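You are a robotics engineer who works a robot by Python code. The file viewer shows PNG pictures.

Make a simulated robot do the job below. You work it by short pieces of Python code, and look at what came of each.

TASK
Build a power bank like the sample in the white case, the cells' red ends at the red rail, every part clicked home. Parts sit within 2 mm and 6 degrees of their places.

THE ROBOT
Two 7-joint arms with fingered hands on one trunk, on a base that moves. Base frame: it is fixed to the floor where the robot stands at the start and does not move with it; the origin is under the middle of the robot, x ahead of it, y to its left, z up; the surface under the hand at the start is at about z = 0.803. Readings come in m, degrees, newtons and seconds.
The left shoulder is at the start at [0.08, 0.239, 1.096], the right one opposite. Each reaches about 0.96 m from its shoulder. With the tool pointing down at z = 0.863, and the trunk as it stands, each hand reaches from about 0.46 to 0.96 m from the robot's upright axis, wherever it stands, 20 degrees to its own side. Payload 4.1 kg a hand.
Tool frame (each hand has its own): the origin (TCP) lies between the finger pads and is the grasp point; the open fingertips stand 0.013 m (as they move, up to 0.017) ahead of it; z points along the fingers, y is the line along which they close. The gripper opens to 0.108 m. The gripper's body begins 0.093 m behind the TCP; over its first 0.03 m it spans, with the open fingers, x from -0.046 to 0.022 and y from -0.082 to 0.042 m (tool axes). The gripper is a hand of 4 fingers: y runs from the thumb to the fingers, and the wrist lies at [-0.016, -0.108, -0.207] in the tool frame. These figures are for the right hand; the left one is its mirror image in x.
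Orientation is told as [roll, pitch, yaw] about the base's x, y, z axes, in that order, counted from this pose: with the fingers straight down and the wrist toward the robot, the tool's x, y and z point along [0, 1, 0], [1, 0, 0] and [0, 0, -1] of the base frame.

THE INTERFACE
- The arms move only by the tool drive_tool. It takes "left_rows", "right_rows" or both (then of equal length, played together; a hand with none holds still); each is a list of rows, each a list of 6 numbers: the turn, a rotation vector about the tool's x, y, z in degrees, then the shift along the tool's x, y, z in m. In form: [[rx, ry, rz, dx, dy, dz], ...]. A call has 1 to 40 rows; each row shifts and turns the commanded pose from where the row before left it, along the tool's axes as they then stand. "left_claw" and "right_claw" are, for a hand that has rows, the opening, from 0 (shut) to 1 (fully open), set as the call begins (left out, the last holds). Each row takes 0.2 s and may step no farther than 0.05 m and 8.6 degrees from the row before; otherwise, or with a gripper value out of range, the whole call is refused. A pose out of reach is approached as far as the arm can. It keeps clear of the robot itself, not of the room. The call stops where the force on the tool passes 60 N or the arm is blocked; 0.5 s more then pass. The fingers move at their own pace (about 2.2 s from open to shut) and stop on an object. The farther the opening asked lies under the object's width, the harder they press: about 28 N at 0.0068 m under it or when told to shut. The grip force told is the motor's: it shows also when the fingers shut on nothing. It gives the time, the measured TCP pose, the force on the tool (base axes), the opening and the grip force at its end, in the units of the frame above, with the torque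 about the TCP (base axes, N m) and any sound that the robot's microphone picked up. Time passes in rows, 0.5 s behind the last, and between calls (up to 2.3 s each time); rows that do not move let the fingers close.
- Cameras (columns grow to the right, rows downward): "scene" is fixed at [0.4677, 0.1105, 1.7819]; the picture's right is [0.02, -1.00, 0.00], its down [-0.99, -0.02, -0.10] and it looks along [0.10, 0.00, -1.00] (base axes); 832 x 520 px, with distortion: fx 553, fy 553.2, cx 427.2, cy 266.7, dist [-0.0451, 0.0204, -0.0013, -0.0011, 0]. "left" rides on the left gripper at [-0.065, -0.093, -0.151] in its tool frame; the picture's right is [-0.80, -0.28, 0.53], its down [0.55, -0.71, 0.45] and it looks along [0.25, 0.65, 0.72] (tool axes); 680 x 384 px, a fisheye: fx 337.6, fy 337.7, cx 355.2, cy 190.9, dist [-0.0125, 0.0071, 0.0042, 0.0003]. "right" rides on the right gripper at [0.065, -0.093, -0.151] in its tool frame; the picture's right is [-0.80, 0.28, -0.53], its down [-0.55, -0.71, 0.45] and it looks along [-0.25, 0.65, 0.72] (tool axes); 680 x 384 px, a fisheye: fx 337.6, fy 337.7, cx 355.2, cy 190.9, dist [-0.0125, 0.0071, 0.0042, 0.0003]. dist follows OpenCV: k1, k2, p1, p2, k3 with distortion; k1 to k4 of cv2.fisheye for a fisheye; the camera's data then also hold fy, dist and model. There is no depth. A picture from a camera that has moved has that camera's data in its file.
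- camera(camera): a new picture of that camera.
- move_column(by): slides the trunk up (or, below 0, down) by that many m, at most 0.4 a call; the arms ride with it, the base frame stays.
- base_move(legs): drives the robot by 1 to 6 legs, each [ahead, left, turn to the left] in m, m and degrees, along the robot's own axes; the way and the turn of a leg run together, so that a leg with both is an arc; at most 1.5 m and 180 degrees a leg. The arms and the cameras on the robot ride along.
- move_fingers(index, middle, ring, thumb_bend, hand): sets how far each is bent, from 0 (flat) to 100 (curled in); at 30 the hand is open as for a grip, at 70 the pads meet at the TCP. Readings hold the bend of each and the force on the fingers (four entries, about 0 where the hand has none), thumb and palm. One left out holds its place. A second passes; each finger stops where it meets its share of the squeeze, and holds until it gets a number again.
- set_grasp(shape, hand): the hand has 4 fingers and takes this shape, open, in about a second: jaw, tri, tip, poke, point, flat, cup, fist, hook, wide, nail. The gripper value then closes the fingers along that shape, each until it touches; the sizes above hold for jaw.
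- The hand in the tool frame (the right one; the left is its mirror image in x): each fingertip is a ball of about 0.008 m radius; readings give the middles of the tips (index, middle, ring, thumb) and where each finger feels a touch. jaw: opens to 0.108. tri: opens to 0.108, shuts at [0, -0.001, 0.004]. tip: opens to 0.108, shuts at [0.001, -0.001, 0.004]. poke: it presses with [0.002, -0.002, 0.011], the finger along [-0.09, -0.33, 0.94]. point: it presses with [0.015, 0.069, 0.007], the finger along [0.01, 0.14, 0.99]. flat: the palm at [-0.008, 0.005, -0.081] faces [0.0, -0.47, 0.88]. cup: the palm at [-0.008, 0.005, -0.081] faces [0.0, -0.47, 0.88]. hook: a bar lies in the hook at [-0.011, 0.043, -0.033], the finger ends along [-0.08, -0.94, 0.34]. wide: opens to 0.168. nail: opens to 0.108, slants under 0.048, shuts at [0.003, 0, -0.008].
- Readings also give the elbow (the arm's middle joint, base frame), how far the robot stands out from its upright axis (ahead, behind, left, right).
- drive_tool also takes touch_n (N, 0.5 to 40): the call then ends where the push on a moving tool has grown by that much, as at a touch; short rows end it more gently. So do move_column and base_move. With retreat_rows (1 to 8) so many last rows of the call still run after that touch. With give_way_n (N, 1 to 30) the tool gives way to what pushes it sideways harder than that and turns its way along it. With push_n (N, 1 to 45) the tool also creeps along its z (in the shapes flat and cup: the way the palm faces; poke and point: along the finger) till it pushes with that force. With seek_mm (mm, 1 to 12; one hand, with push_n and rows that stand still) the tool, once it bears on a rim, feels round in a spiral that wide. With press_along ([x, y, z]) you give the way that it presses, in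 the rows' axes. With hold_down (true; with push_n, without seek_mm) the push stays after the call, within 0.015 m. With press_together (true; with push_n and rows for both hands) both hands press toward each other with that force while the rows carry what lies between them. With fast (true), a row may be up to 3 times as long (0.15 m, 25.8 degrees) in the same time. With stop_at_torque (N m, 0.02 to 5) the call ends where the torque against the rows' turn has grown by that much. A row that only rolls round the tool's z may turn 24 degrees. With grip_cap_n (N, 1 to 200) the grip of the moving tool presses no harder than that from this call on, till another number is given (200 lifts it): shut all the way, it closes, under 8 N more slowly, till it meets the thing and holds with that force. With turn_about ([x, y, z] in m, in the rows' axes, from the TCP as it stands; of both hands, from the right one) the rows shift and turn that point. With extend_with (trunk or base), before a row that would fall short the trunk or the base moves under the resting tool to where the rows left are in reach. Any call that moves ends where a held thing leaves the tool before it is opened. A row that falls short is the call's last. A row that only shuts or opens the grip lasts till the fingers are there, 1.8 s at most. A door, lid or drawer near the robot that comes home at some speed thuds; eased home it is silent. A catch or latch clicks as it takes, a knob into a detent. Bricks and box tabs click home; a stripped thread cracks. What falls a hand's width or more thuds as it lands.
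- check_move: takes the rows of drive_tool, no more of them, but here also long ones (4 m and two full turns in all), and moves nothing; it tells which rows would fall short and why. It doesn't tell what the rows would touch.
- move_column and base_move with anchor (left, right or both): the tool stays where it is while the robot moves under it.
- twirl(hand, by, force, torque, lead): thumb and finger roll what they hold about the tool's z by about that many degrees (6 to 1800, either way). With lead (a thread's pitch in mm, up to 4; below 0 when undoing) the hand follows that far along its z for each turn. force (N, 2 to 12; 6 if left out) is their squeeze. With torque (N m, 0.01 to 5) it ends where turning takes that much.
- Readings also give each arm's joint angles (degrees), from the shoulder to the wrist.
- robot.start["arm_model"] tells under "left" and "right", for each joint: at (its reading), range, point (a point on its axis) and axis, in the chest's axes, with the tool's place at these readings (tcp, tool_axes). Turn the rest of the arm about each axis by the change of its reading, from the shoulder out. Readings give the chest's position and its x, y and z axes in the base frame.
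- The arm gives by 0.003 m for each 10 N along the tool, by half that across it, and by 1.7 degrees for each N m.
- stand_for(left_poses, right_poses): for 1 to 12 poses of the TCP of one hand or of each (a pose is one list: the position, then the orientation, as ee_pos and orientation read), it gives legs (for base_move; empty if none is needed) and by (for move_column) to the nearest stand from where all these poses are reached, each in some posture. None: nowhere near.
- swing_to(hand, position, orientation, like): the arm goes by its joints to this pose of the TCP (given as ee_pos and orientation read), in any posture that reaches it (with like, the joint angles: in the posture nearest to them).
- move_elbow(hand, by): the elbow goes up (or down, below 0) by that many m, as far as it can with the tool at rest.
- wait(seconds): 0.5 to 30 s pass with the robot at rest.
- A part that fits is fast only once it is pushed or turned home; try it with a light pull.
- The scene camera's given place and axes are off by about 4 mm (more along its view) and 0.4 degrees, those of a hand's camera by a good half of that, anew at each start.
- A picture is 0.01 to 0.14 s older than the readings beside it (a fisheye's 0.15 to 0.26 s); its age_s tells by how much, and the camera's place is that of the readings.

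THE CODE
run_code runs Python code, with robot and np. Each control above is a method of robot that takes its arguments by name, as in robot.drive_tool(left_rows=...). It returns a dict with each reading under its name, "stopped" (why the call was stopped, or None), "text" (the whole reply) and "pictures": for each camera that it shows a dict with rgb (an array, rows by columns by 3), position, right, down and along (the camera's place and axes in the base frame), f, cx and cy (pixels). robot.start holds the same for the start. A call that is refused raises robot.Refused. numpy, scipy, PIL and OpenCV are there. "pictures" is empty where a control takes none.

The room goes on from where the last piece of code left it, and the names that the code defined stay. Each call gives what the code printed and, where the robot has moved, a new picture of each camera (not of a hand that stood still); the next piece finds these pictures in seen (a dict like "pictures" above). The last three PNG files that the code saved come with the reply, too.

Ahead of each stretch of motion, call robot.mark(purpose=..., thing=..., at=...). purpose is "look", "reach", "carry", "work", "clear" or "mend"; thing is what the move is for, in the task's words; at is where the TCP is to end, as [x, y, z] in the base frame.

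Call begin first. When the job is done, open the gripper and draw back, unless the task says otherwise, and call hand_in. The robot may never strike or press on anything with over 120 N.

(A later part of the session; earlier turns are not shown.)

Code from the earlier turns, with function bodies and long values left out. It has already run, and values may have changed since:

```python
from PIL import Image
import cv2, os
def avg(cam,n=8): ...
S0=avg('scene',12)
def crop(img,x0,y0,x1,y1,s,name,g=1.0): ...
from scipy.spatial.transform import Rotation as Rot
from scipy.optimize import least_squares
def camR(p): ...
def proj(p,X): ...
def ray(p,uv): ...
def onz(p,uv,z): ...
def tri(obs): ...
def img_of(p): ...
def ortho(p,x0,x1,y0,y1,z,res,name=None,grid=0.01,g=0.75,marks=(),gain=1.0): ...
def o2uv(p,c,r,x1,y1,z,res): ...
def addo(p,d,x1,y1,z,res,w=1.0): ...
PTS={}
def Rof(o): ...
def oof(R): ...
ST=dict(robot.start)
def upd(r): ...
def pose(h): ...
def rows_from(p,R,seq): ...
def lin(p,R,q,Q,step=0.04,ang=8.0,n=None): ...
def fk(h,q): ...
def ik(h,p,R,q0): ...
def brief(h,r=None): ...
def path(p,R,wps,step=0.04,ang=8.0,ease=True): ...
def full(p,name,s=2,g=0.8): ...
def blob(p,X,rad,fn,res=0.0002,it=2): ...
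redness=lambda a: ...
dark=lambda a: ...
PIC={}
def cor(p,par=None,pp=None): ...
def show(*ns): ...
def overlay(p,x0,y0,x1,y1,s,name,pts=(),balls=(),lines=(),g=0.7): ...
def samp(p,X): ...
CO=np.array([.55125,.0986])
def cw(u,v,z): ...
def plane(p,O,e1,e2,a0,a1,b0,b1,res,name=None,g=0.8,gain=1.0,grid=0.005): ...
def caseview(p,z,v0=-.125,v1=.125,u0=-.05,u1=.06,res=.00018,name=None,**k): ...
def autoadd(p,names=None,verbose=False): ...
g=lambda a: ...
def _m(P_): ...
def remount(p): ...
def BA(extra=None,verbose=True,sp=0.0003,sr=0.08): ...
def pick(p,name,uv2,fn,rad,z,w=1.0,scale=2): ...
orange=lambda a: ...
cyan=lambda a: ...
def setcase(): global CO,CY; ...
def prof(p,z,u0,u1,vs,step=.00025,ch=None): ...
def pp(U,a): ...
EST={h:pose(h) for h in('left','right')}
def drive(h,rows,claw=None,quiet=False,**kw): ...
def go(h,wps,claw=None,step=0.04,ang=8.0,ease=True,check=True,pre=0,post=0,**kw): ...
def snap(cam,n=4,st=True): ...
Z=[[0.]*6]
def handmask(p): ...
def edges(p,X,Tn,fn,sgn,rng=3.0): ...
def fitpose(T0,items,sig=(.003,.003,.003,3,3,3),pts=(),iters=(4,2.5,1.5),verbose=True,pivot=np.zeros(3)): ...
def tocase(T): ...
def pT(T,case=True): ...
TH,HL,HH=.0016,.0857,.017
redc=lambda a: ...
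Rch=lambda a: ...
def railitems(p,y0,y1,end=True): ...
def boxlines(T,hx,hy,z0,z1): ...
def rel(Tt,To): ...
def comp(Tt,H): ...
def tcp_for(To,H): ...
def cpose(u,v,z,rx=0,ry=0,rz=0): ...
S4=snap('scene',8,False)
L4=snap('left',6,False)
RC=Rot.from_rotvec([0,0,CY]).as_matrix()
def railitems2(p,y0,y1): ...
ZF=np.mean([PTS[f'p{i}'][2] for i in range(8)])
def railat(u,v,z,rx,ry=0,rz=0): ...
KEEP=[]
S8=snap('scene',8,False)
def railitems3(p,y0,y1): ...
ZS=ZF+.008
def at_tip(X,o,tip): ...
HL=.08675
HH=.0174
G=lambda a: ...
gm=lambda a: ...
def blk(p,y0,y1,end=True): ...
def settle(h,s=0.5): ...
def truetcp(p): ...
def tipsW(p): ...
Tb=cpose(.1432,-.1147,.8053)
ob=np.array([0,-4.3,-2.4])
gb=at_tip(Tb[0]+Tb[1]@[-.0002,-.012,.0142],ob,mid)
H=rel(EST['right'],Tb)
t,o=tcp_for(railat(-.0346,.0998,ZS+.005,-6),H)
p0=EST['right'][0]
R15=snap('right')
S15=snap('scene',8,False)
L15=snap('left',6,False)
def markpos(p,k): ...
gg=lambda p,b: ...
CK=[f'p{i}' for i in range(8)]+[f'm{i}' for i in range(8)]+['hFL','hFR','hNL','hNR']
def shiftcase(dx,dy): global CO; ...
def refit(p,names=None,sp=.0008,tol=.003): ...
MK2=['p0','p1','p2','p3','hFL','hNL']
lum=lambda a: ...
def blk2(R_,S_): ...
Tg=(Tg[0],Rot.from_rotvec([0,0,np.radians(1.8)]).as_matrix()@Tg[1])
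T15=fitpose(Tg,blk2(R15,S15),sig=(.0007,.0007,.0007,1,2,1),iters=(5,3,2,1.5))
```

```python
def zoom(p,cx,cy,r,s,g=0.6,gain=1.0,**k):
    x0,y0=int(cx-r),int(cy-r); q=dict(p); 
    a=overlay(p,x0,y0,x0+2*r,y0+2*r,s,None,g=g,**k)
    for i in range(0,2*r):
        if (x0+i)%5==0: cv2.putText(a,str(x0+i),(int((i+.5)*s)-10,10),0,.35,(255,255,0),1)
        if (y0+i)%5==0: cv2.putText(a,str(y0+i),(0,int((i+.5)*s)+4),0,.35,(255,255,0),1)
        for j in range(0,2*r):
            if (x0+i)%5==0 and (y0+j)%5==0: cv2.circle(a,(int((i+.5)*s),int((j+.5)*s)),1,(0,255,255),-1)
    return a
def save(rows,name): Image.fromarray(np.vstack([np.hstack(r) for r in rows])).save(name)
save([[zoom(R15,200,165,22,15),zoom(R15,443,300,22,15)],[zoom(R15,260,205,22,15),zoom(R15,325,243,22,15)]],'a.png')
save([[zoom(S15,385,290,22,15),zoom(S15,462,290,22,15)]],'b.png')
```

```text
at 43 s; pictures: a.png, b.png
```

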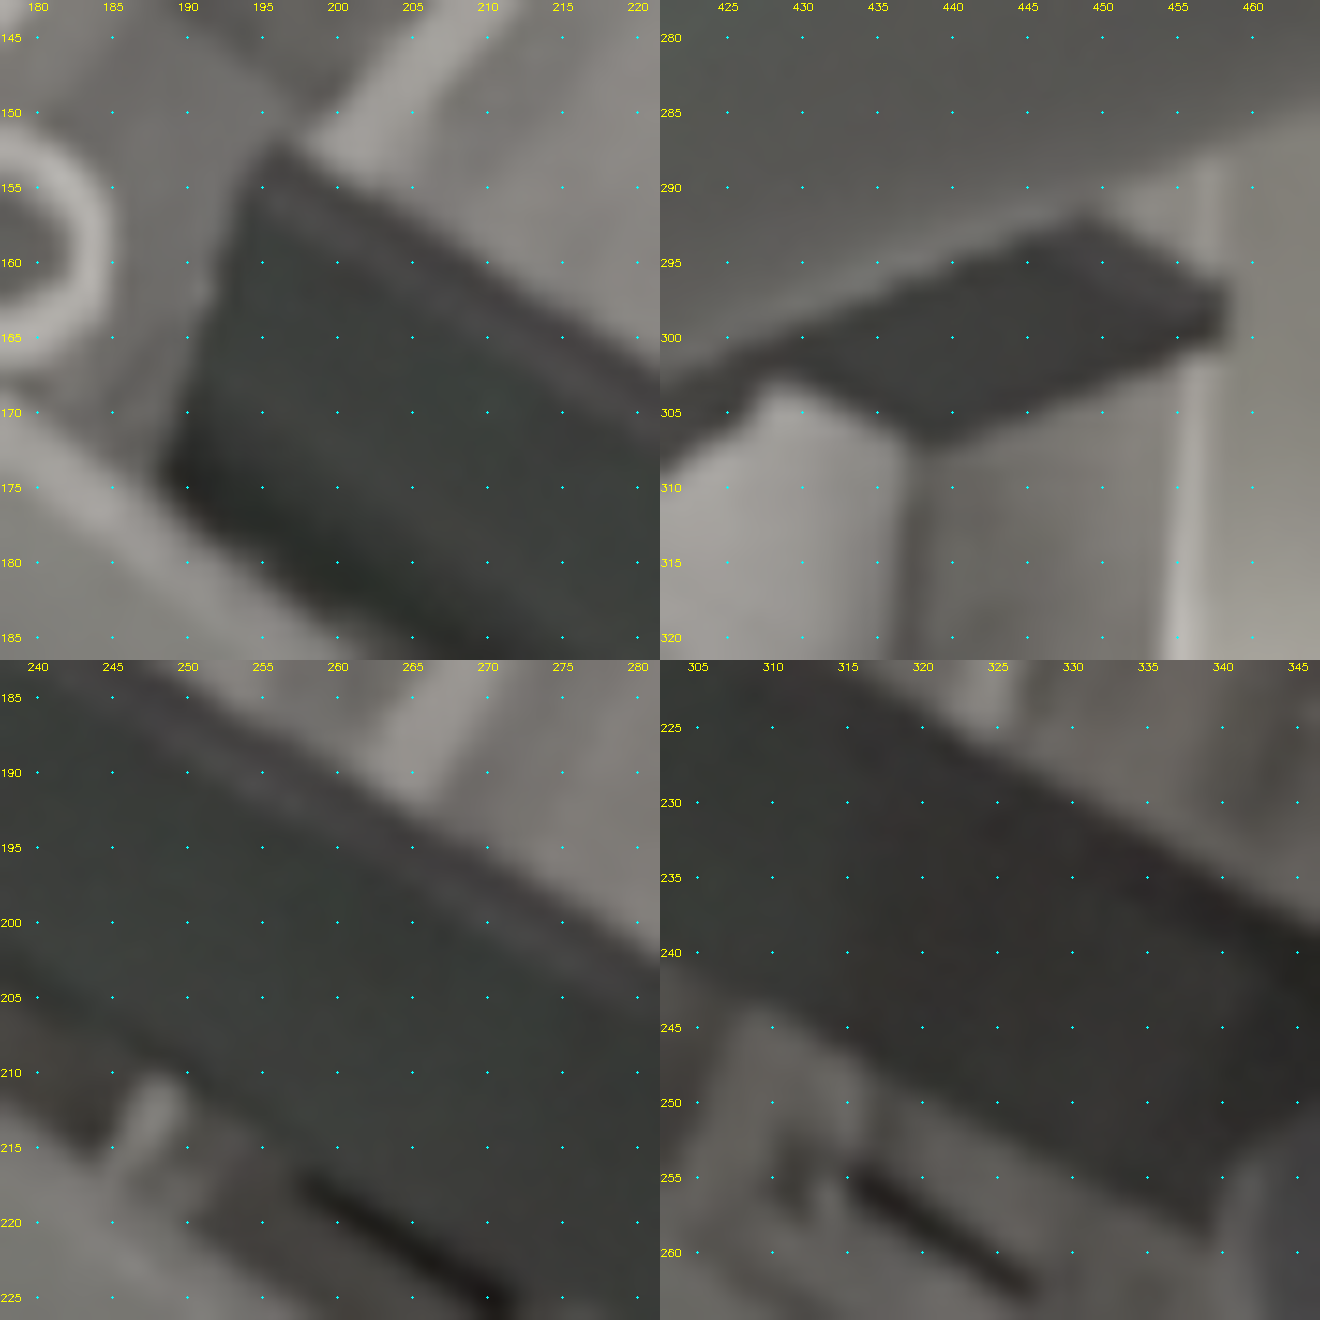

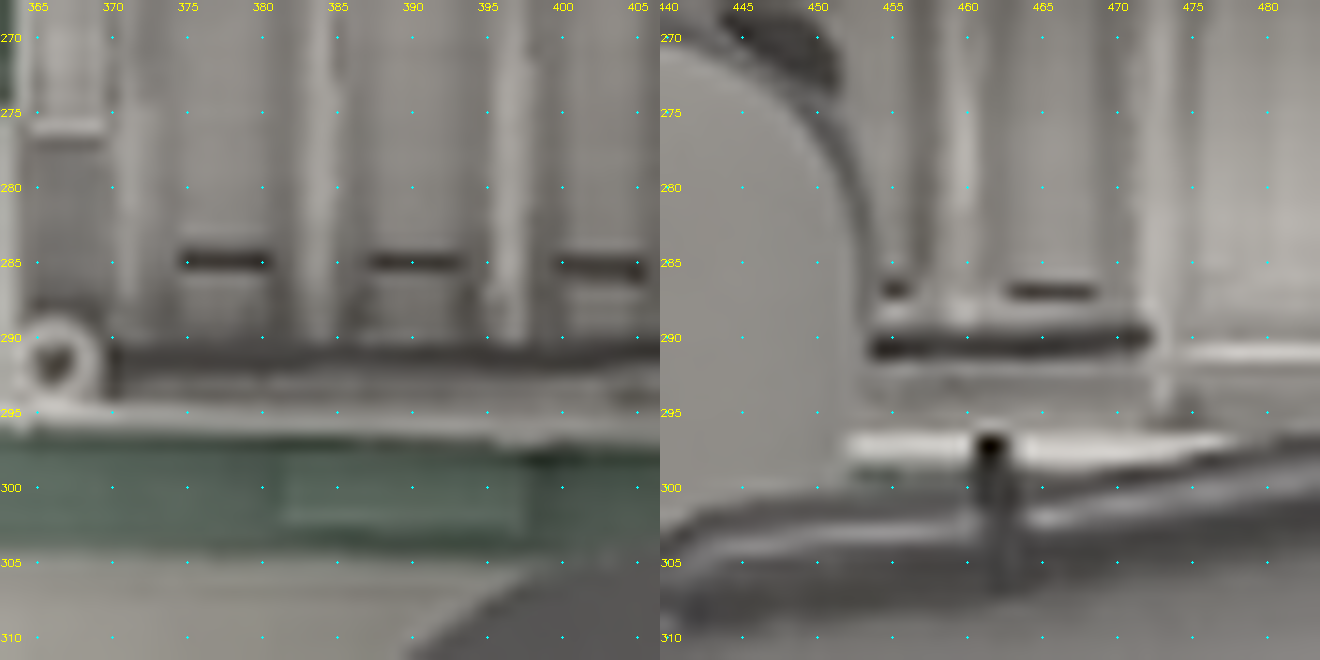

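```python
def fitman(T0,pts=(),lines=(),sig=(.001,.001,.001,2,2,2),verbose=True):
    """pts: (pic,Xobj,uv,sd px); lines: (pic,A,B,uv,sd px): pixel lies on the segment's image"""
    t0,R0_=T0; sg=np.array(list(sig[:3])+list(np.radians(sig[3:])))
    TT=lambda v:(t0+v[:3],Rot.from_rotvec(v[3:]).as_matrix()@R0_)
    def res(v):
        t,R=TT(v); out=[(proj(cor(p),t+R@np.array(X))-uv)/sd for p,X,uv,sd in pts]
        for p,A,B,uv,sd in lines:
            q=cor(p); n=np.cross(t+R@np.array(A)-q['position'],t+R@np.array(B)-q['position']); n/=np.linalg.norm(n)
            out.append([n@ray(q,uv)*p['f']/sd])
        return np.concatenate(out)
    s=least_squares(lambda v:np.concatenate([res(v),v/sg]),np.zeros(6),x_scale=sg)
    if verbose: print('  res/sd',res(s.x).round(1),'sd',(np.sqrt(np.diag(np.linalg.inv(s.jac.T@s.jac)))*[1e3,1e3,1e3,57,57,57]).round(2))
    return TT(s.x)
bf=((-TH,-HL,0),(-TH,HL,0)); tb=((TH,-HL,HH),(TH,HL,HH)); ml=((0,-HL,HH/2),(0,HL,HH/2)); le=((-TH,HL,0),(-TH,HL,HH))
T15=fitman(Tg,[(R15,(TH,HL,HH),(196,151.3),.5),(R15,(-TH,HL,HH),(193.6,155),.6),(R15,(TH,-HL,HH),(458.7,296.3),.5),(R15,(-TH,-HL,HH),(458.4,300.7),.5),(R15,(-TH,-HL,0),(438.7,308.2),.5),(S15,(0,-HL,HH/2),(472.3,290.0),.4)],
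 [(R15,*le,(191.2,163),.4),(R15,*le,(188.5,173.3),.4)]+[(R15,*bf,u,.4) for u in((330,254.5),(339,259.5),(310,243.5),(250,209.8))]+[(R15,*tb,u,.3) for u in((220,167),(265,193.2),(280,201.7),(330,229.8),(345,237.8))]+[(S15,*ml,u,.25) for u in((455,290.6),(465,290.4),(385,291.3),(402,291.4),(376,291.3))],sig=(.001,.0015,.001,2,3,2))
pT(T15)
for y in (HL,0,-HL): print(tocase((T15[0]+T15[1]@[0,y,0],T15[1]))[0]*1000)
print([T15[1].T@(x-T15[0])*1000 for x in tipsW(R15)[[0,3]]])
overlay(R15,150,120,480,360,4,'a.png',lines=boxlines(T15,TH,HL,0,HH),pts=list(PTS.values()))
```

```text
res/sd [-0.1  1.2 -1.6  2.3 -0.6  1.1 -0.8  1.4  0.4 -1.   0.2  0.8  0.5  0.  -0.1 -0.9  0.9  2.3 -1.6 -0.9 -0.6 -0.7 -0.1 -0.3  0.1 -0.2 -1.3  0.1] sd [0.16 0.12 0.22 0.22 0.53 0.15]
  uvz [-33.38  13.15 838.01] rot [-7.23 -3.12  2.11]
[-35.9467  99.1741 827.1077]
[-33.3797  13.1506 838.0134]
[-30.8127 -72.8728 848.9191]
[array([  6.2039, -10.8812,  11.3309]), array([ -7.8828, -11.6045,  12.6918])]
at 43 s; pictures: a.png
```

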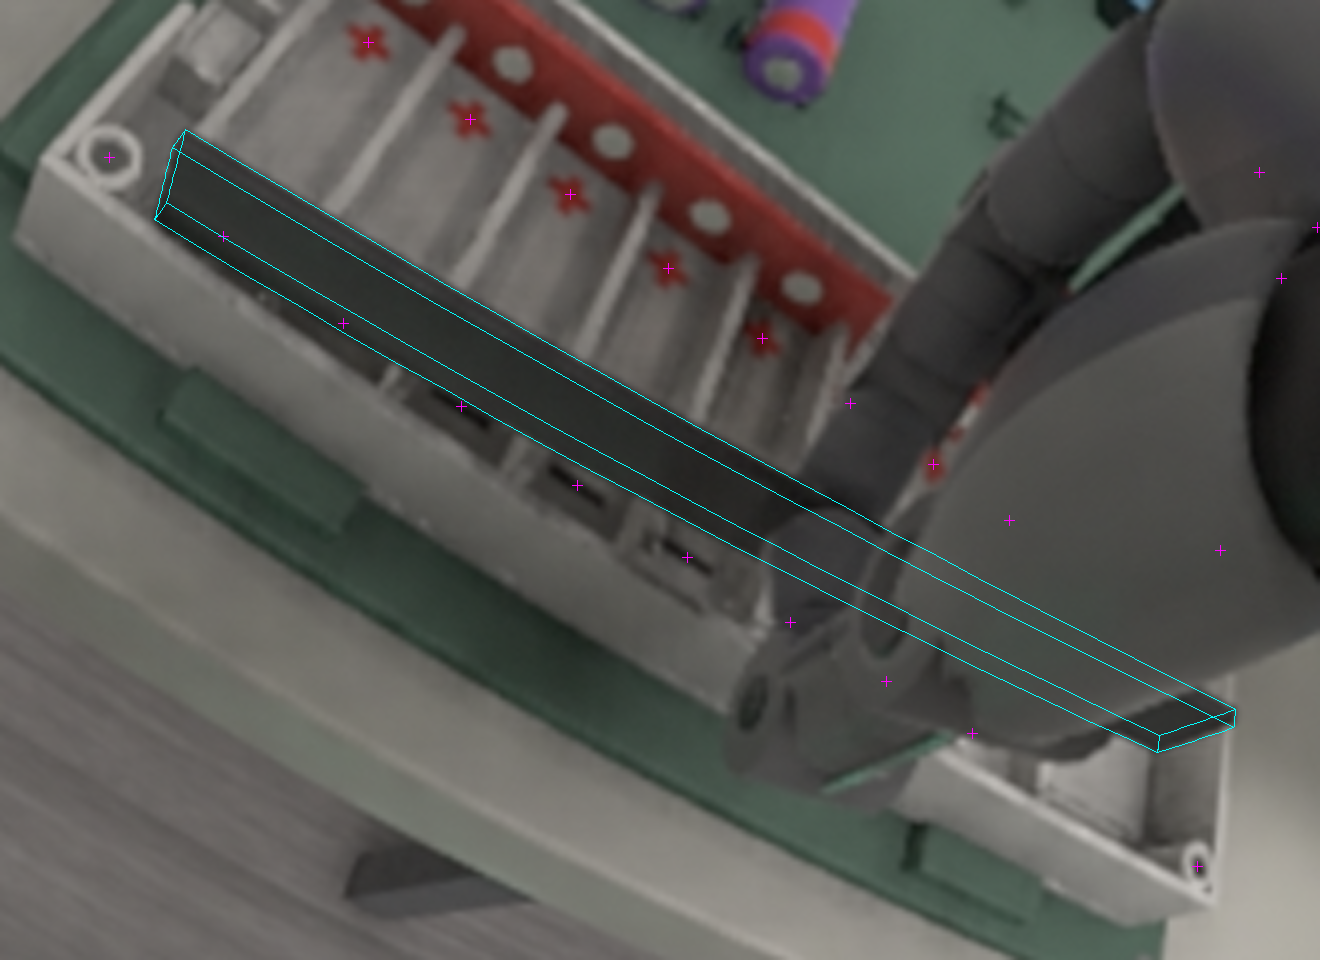

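```python
T15b=cpose(-.0338,.01315,.8380,-7.23,-1.5,2.11-.2)
EST['right']=truetcp(R15); H=rel(truetcp(R15),T15b)
t,o=tcp_for(railat(-.0341,.0998,ZS-.0012,-6.5,0,0),H); print(t,o)
r=go('right',[(t+[0,0,.005],o),(t,o)],step=0.004,ang=1.5)
R16=snap('right'); brief('right'); S16=snap('scene',8,False)
refit(R16,MK2); print('true tcp',truetcp(R16)[0],'EST',EST['right'][0])
T16=comp(truetcp(R16),H); pT(T16)
for y in (HL,0,-HL): print(tocase((T16[0]+T16[1]@[0,y,0],T16[1]))[0]*1000)
overlay(R16,150,120,480,360,4,'a.png',lines=boxlines(T16,TH,HL,0,HH))
save([[zoom(S16,385,290,22,15),zoom(S16,462,290,22,15)],[zoom(S16,385,290,22,15,lines=boxlines(T16,TH,HL,0,HH)),zoom(S16,462,290,22,15,lines=boxlines(T16,TH,HL,0,HH))]],'b.png')
```

```text
[0.5179 0.0995 0.8339] [-5.4897 -2.4984 -3.9855]
t=44.7 right pos [518.3  99.4 834.4] ori [-5.2, -2.6, -3.7] F [-0.4, -0.6, 0.1] T [0.02, 0.04, -0.01] w 0.0003 grip 8.2 ff [5.8, 0.1, 0.0, 0.1, 5.9, 0.0] stopped None
   | right joints allow a turn about the tool's z of: [270.0, -70.0]
t=45.2 right pos [518.3  99.4 834.5] ori [-5.2, -2.6, -3.7] F [-0.1, -0.5, 0.0] T [0.01, 0.0, 0.03] w 0.0006 grip 7.7 ff [5.8, 0.0, 0.0, 0.1, 5.8, 0.0] stopped None
  refit 6 [-0.01  0.01 -0.02] [-0.   -0.52 -0.73] rms 0.11
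true tcp [0.5183 0.0989 0.8338] EST [0.5179 0.0995 0.8339]
  uvz [-33.75  12.99 828.99] rot [-6.23 -0.11  0.28]
[-34.1543  99.2231 819.5805]
[-33.747   12.9864 828.9947]
[-33.3396 -73.2503 838.4088]
at 45 s; pictures: scene, right, a.png, b.png
```

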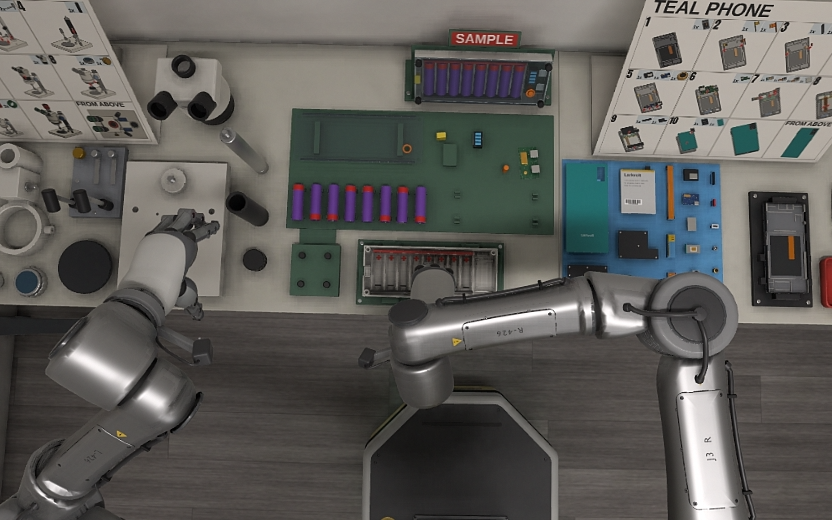

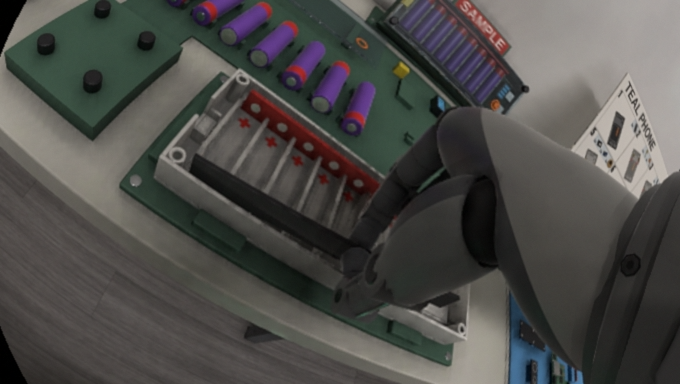

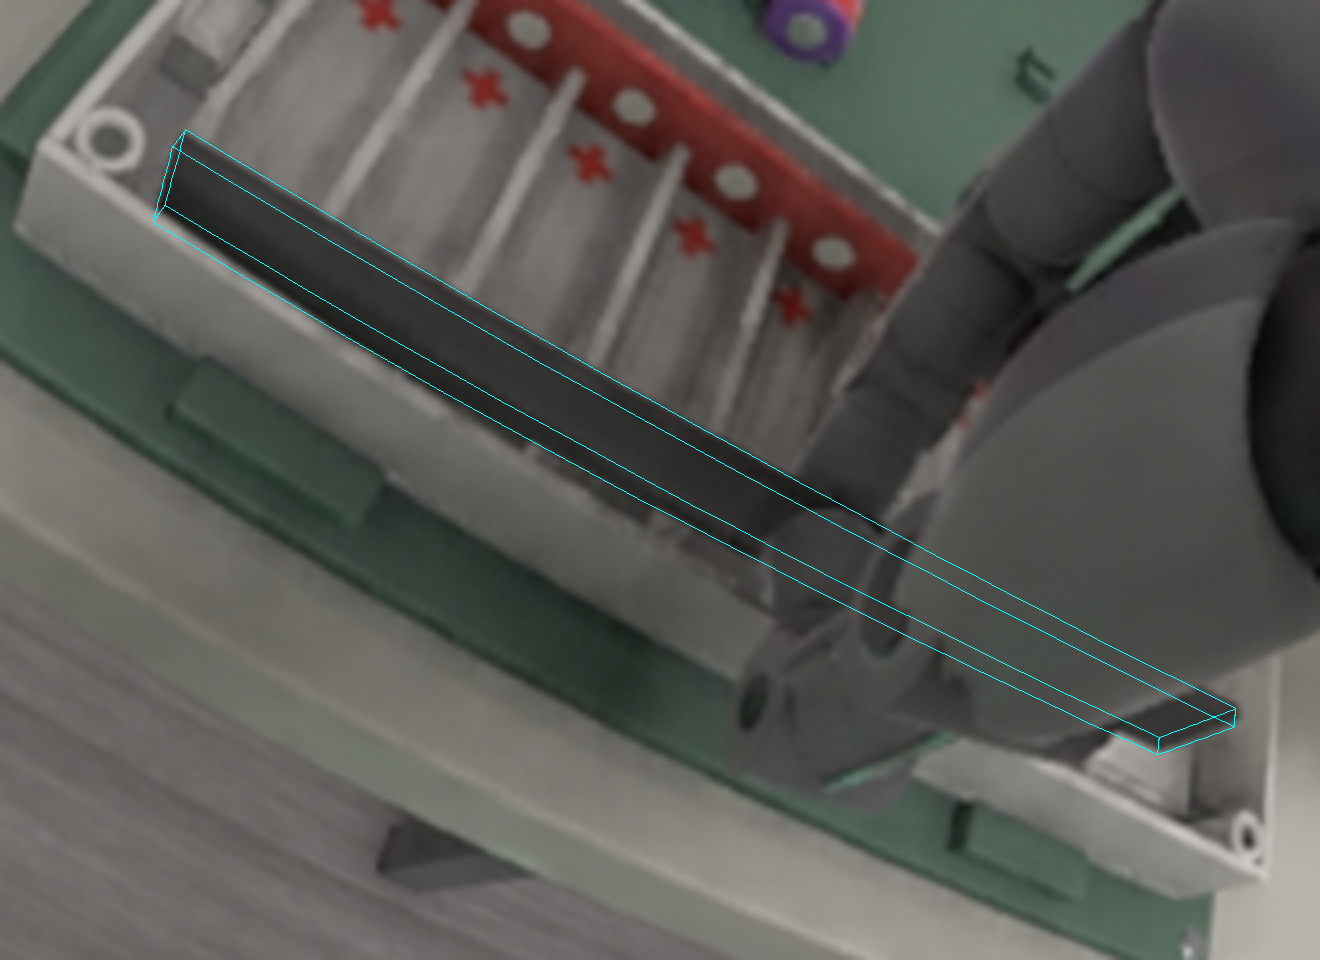

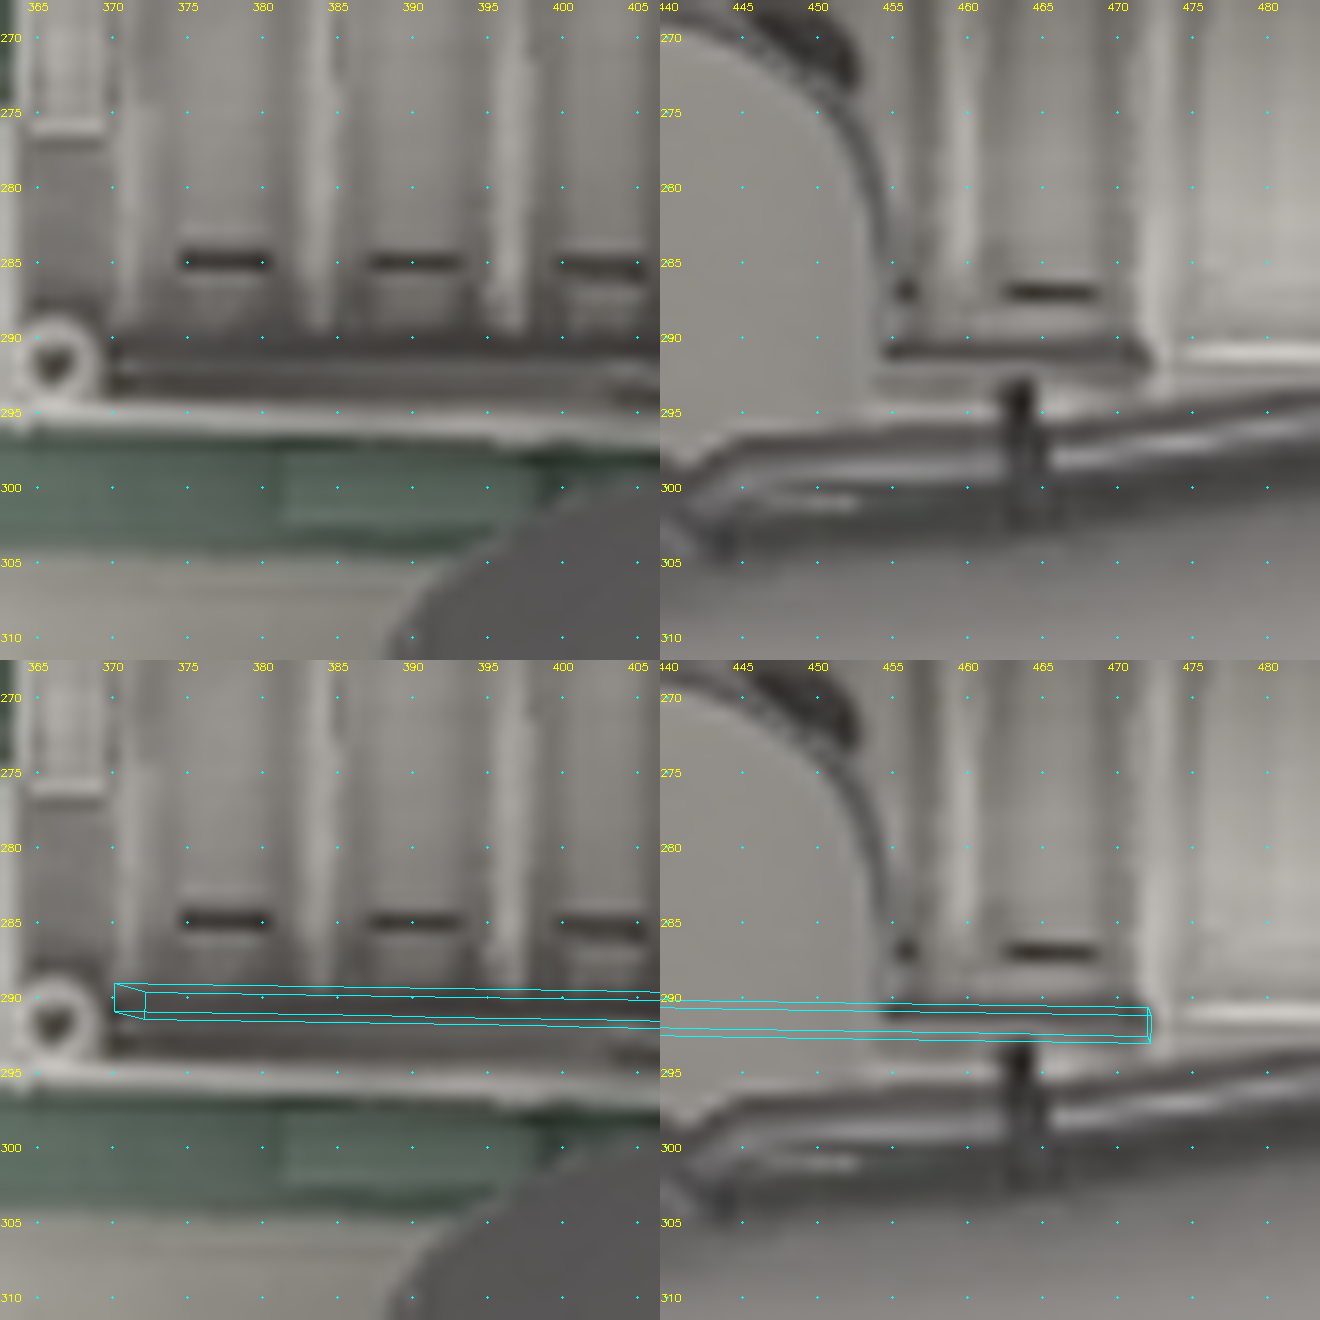

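```python
EST['right']=truetcp(R16)
t,o=tcp_for(railat(-.0346,.0998,ZS-.0014,-6.3,0,-0.1),H)
r=go('right',[(t,o)],step=0.002,ang=1,post=1)
t2,o2=tcp_for(railat(-.0346,.0998,ZF+.0016,-6.0,0,-0.1),H)
t3,o3=tcp_for(railat(-.0346,.0998,ZF+.0014,-4.0,0,-0.1),H); print(t,t2,t3)
r=go('right',[(t2,o2),(t3,o3)],step=0.0012,ang=.7,ease=False,touch_n=2.0)
R17=snap('right'); brief('right'); S17=snap('scene',8,False)
refit(R17,MK2); print('true tcp',truetcp(R17)[0],'EST',EST['right'][0])
T17=comp(truetcp(R17),H); pT(T17)
for y in (HL,0,-HL): print(tocase((T17[0]+T17[1]@[0,y,0],T17[1]))[0]*1000)
overlay(R17,150,120,480,360,4,'a.png',lines=boxlines(T17,TH,HL,0,HH))
save([[zoom(S17,385,290,22,15),zoom(S17,462,290,22,15)],[zoom(S17,385,290,22,15,lines=boxlines(T17,TH,HL,0,HH)),zoom(S17,462,290,22,15,lines=boxlines(T17,TH,HL,0,HH))]],'b.png')
```

```text
t=46.1 right pos [516.2  99.2 831.8] ori [-5.2, -2.5, -4.3] F [-1.0, 0.6, -0.5] T [0.03, 0.02, 0.01] w 0.0006 grip 8.4 ff [5.8, 0.1, 0.1, 0.0, 5.9, 0.0] stopped None
   | right joints allow a turn about the tool's z of: [270.0, -70.0]
[0.5172 0.0995 0.8333] [0.5172 0.0994 0.8278] [0.5172 0.099  0.8241]
t=47.4 right pos [516.9  98.8 830.8] ori [-5.2, -2.5, -4.3] F [0.1, -0.7, 0.5] T [0.02, -0.05, -0.01] w 0.0006 grip 8.2 ff [5.9, 0.0, 0.1, 0.1, 5.7, 0.1] stopped stopped in row 4 (right hand): the force on the tool changed by as much as was asked; the commanded pose now lies on the row's line, as far along as the tool got
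   | right joints allow a turn about the tool's z of: [270.0, -70.0]
   | stopped in row 4 (right hand): the force on the tool changed by as much as was asked; the commanded pose now lies on the row's line, as far along as the tool got
t=47.9 right pos [516.9  99.1 831. ] ori [-5.2, -2.5, -4.3] F [0.2, -1.7, 0.3] T [0.01, -0.02, 0.02] w 0.0007 grip 8.1 ff [5.9, 0.0, 0.0, 0.0, 6.0, 0.0] stopped None
  refit 6 [-0.02 -0.03  0.02] [0.41 0.39 0.16] rms 0.1
true tcp [0.5173 0.0995 0.8312] EST [0.5169 0.0988 0.8308]
  uvz [-34.62  13.59 826.39] rot [-6.23 -0.05 -0.28]
[-34.1867  99.823  816.9668]
[-34.6157  13.5869 826.3851]
[-35.0446 -72.6493 835.8033]
at 48 s; pictures: scene, a.png, b.png
```

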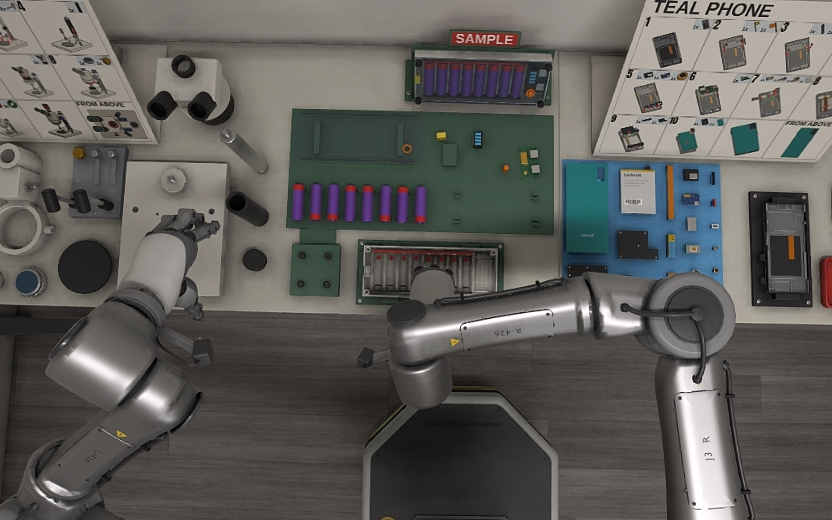

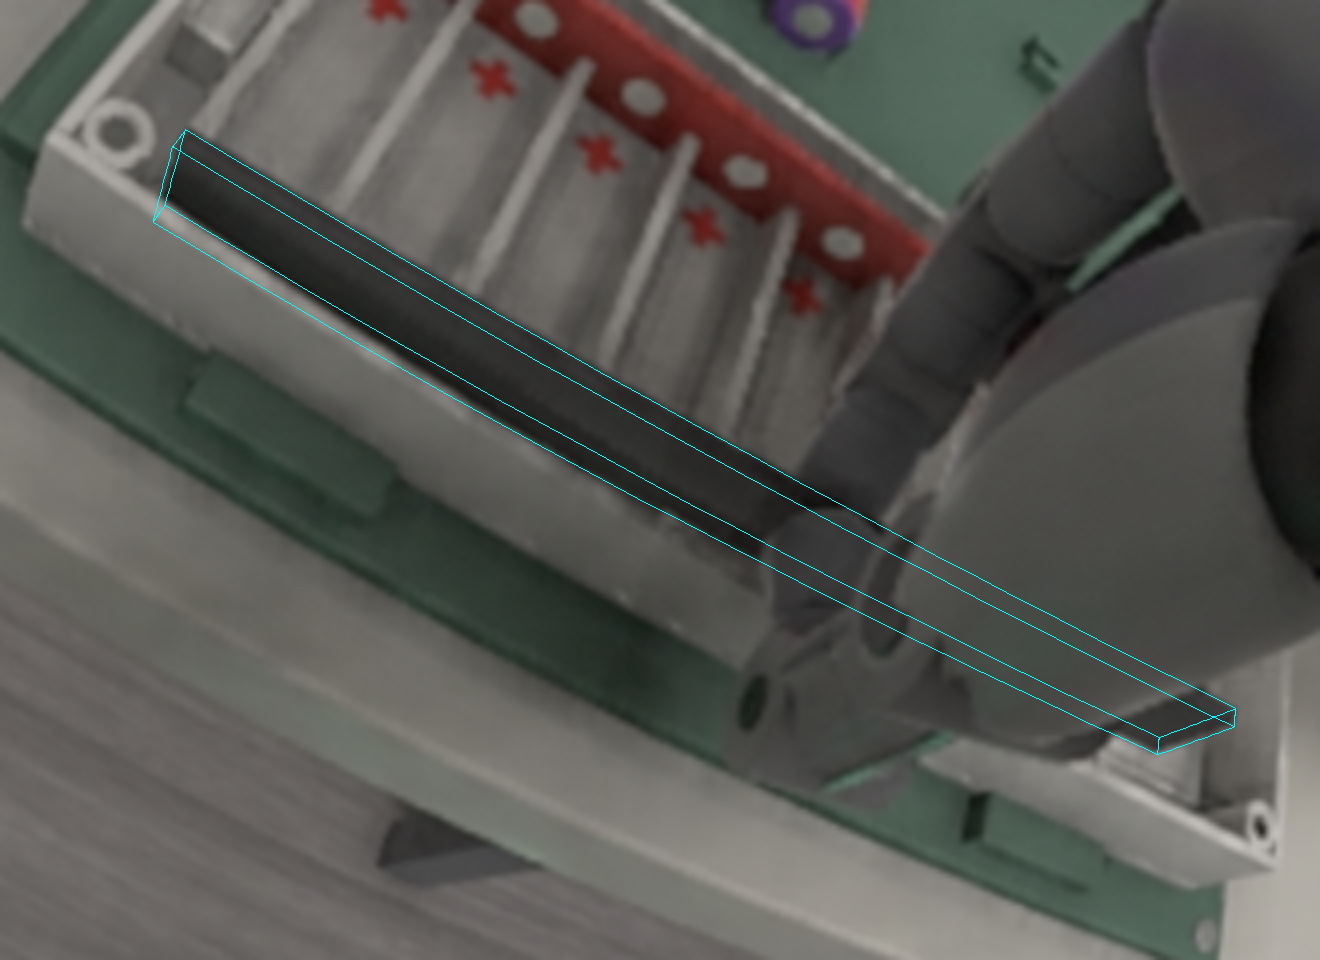

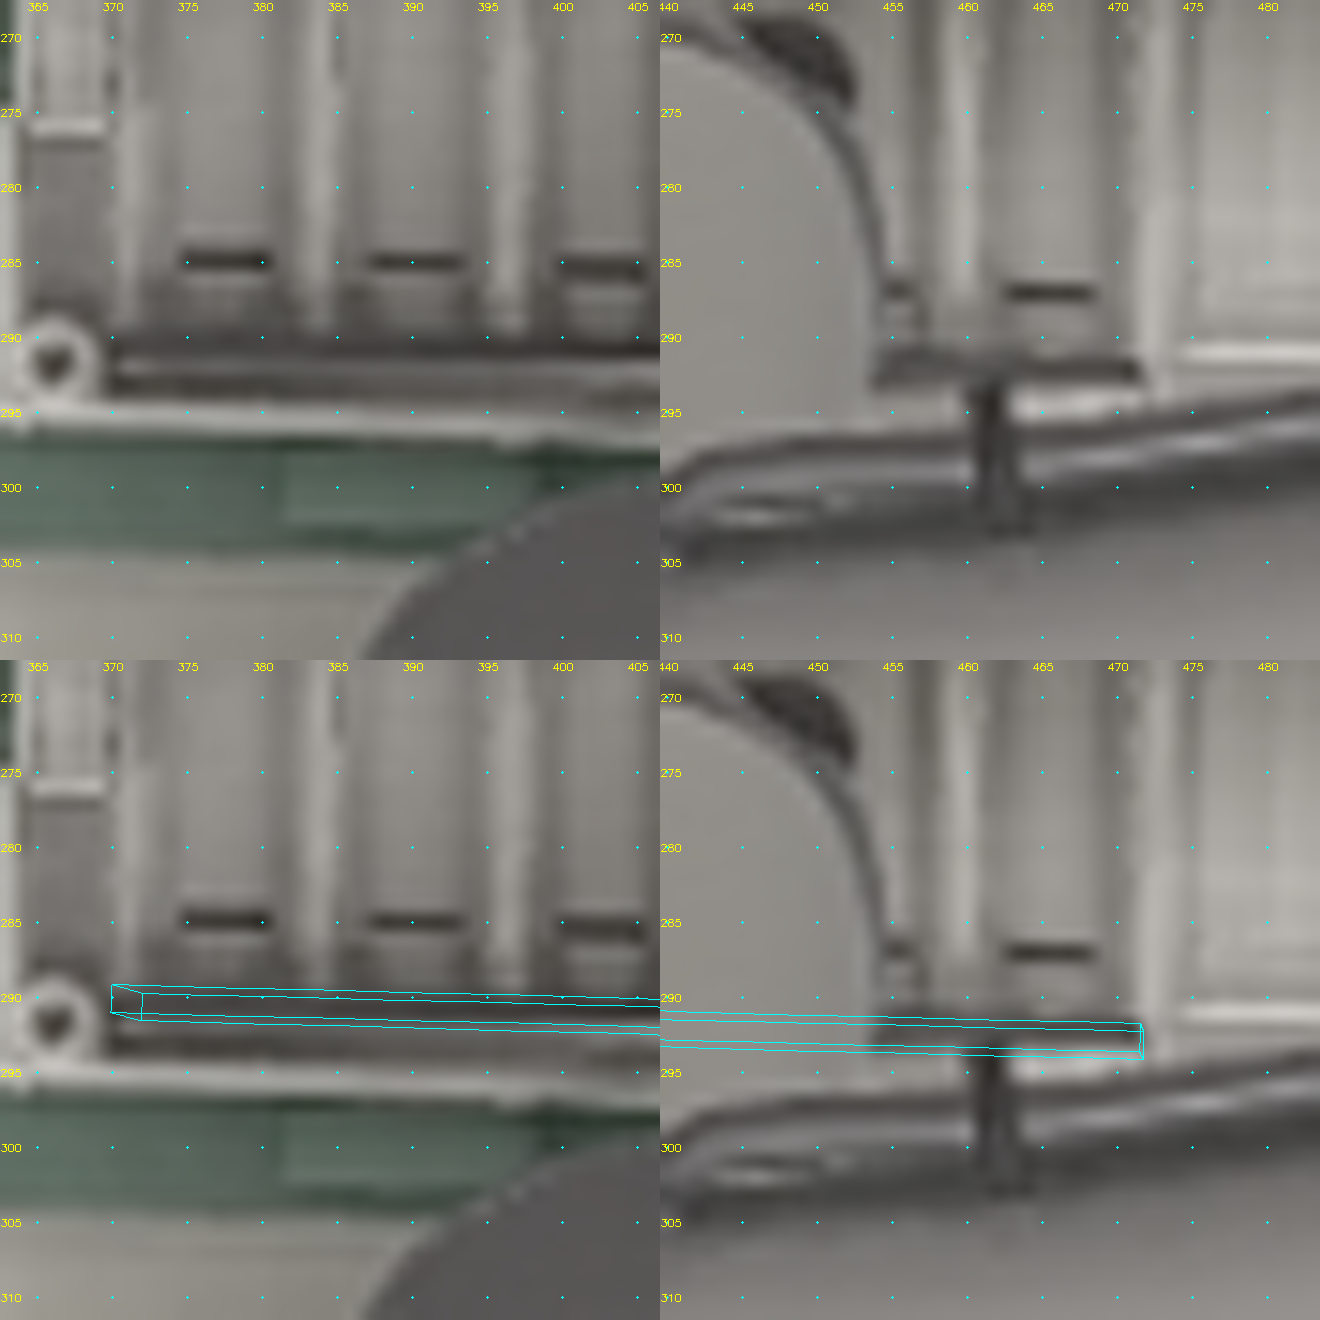

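```python
EST['right']=truetcp(R17)
t3,o3=tcp_for(railat(-.0346,.0997,ZF+.0020,-4.6,0,-0.15),H); print(t3)
r=go('right',[(t3,o3)],step=0.0012,ang=.7,ease=False,touch_n=3.0)
R18=snap('right'); brief('right'); S18=snap('scene',8,False)
refit(R18,MK2); print('true tcp',truetcp(R18)[0],'EST',EST['right'][0])
T18=comp(truetcp(R18),H); pT(T18)
for y in (HL,0,-HL): print(tocase((T18[0]+T18[1]@[0,y,0],T18[1]))[0]*1000)
print([tocase((x,RC))[0]*1000 for x in tipsW(R18)[[0,3]]])
overlay(R18,150,120,480,360,4,'a.png',lines=boxlines(T18,TH,HL,0,HH))
```

```text
[0.5171 0.099  0.8258]
t=49.2 right pos [515.2  99.7 829.6] ori [-4.5, -2.3, -4.3] F [0.8, -4.1, 1.3] T [0.01, -0.02, 0.01] w 0.0007 grip 8.0 ff [6.6, 0.1, 0.0, 0.1, 6.7, 0.1] stopped stopped in row 4 (right hand): the force on the tool changed by as much as was asked; the commanded pose now lies on the row's line, as far along as the tool got
   | right joints allow a turn about the tool's z of: [270.0, -70.0]
   | stopped in row 4 (right hand): the force on the tool changed by as much as was asked; the commanded pose now lies on the row's line, as far along as the tool got
t=49.7 right pos [516.4 100.9 829.5] ori [-4.5, -2.3, -4.3] F [0.6, -3.7, 0.6] T [0.04, 0.0, 0.03] w 0.0007 grip 7.7 ff [6.5, 0.0, 0.0, 0.0, 6.5, 0.0] stopped None
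  refit 6 [-0.03  0.01  0.  ] [ 0.   -1.25 -0.4 ] rms 0.07
true tcp [0.5164 0.0997 0.8291] EST [0.5152 0.0997 0.8296]
  uvz [-35.54  13.8  824.48] rot [-5.54  0.15 -0.27]
[-35.1628 100.1424 816.1154]
[-35.544   13.7979 824.484 ]
[-35.9252 -72.5467 832.8527]
[array([-28.0056,   3.698 , 837.6415]), array([-43.3086,   3.5316, 838.8292])]
at 50 s; pictures: scene, a.png
```

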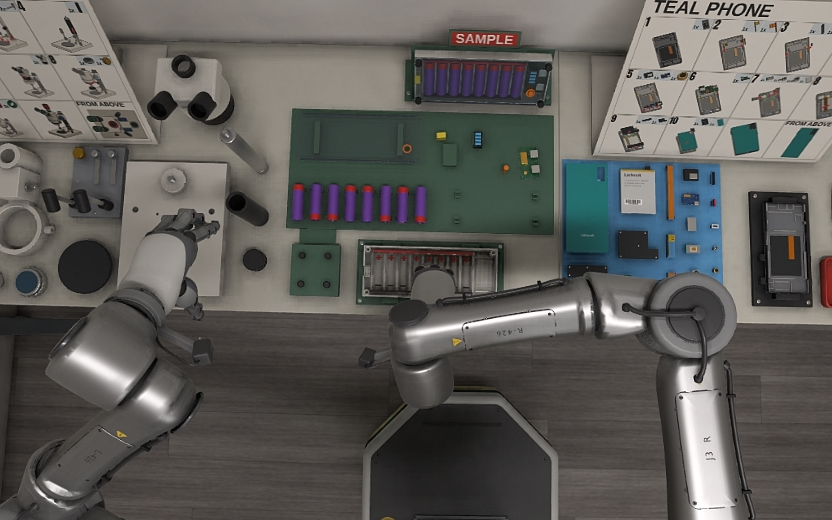

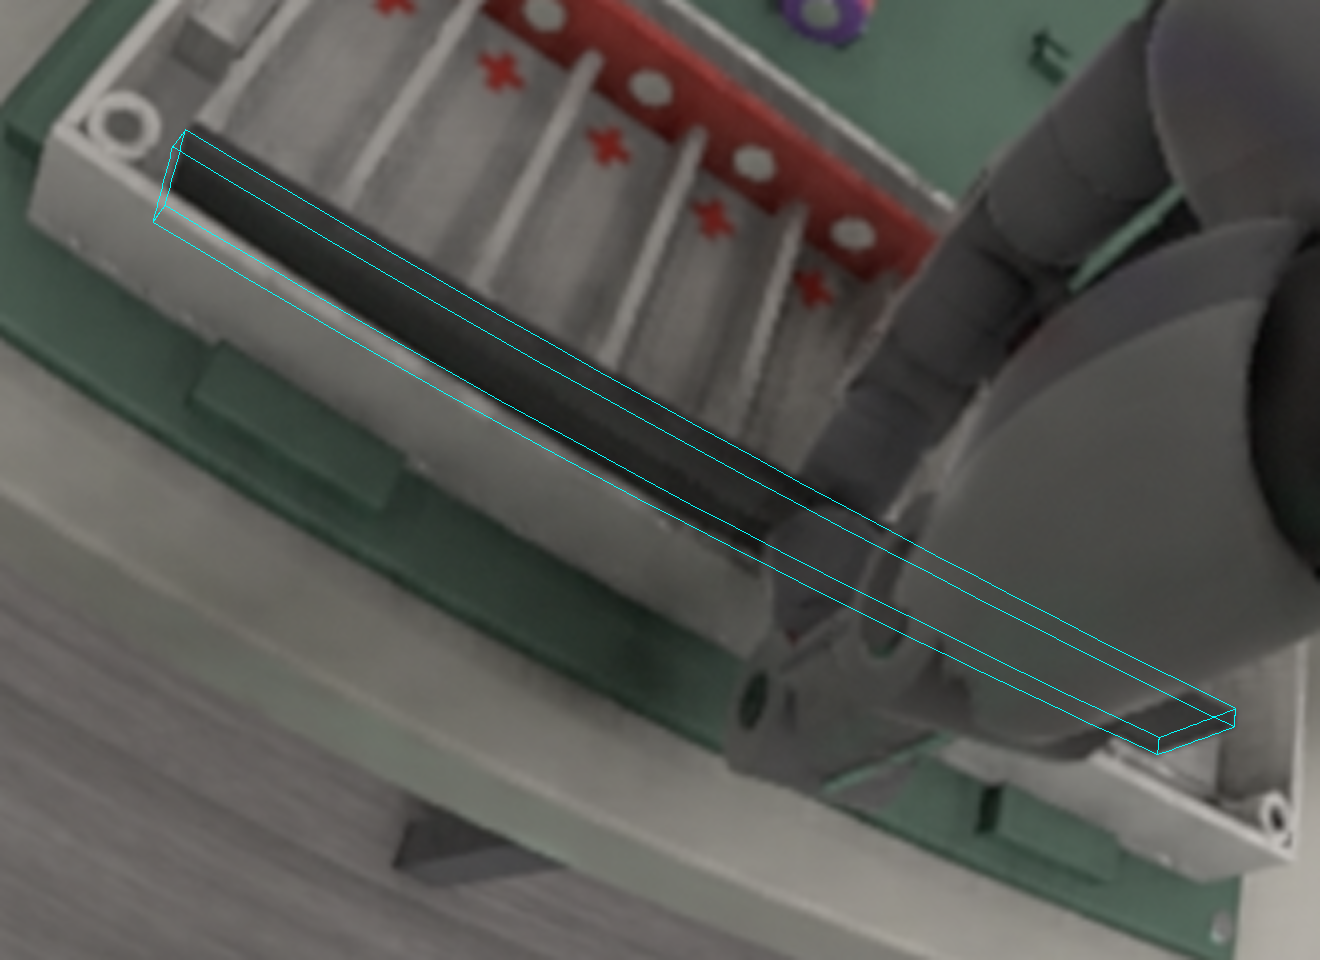

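```python
t,R=EST['right']; o=oof(R)
r=go('right',[(t+[.0009,-.0009,-.0003],o+[0,0,.15]),(t+[.0009,-.0010,-.0023],o+[0.5,0,.15])],step=0.0012,ang=.7,ease=False,post=1)
r=drive('right',Z*2,claw=0.05)
R19=snap('right'); brief('right'); S19=snap('scene',8,False)
refit(R19,MK2)
Ts=cpose(-.0345,.0133,ZF+.001)
overlay(R19,150,120,480,360,4,'a.png',lines=boxlines(Ts,TH,HL,0,HH))
save([[zoom(S19,385,290,22,15),zoom(S19,462,290,22,15)]],'b.png')
```

```text
t=51.0 right pos [516.7 100.6 829. ] ori [-3.9, -2.6, -4.3] F [-1.1, -0.9, 6.1] T [0.05, 0.05, 0.0] w 0.0012 grip 8.3 ff [6.5, 0.1, 0.0, 0.1, 11.4, 0.0] stopped None
   | right joints allow a turn about the tool's z of: [270.0, -70.0]
t=52.5 right pos [516.7 100.4 829.3] ori [-4.0, -2.7, -4.3] F [0.8, 0.2, 0.5] T [0.02, -0.01, 0.01] w 0.0059 grip 0.0 ff [0.3, 0.0, 0.0, 0.1, 0.8, 0.0] stopped None
   | right joints allow a turn about the tool's z of: [270.0, -70.0]
t=53.0 right pos [516.6 100.4 829.2] ori [-4.0, -2.7, -4.3] F [-1.1, -0.2, 0.6] T [0.02, 0.03, 0.0] w 0.006 grip 0.0 ff [0.2, 0.0, 0.0, 0.1, 0.8, 0.1] stopped None
  refit 6 [-0.03 -0.02  0.02] [ 0.84 -1.12 -0.3 ] rms 0.1
at 53 s; pictures: scene, right, a.png, b.png
```

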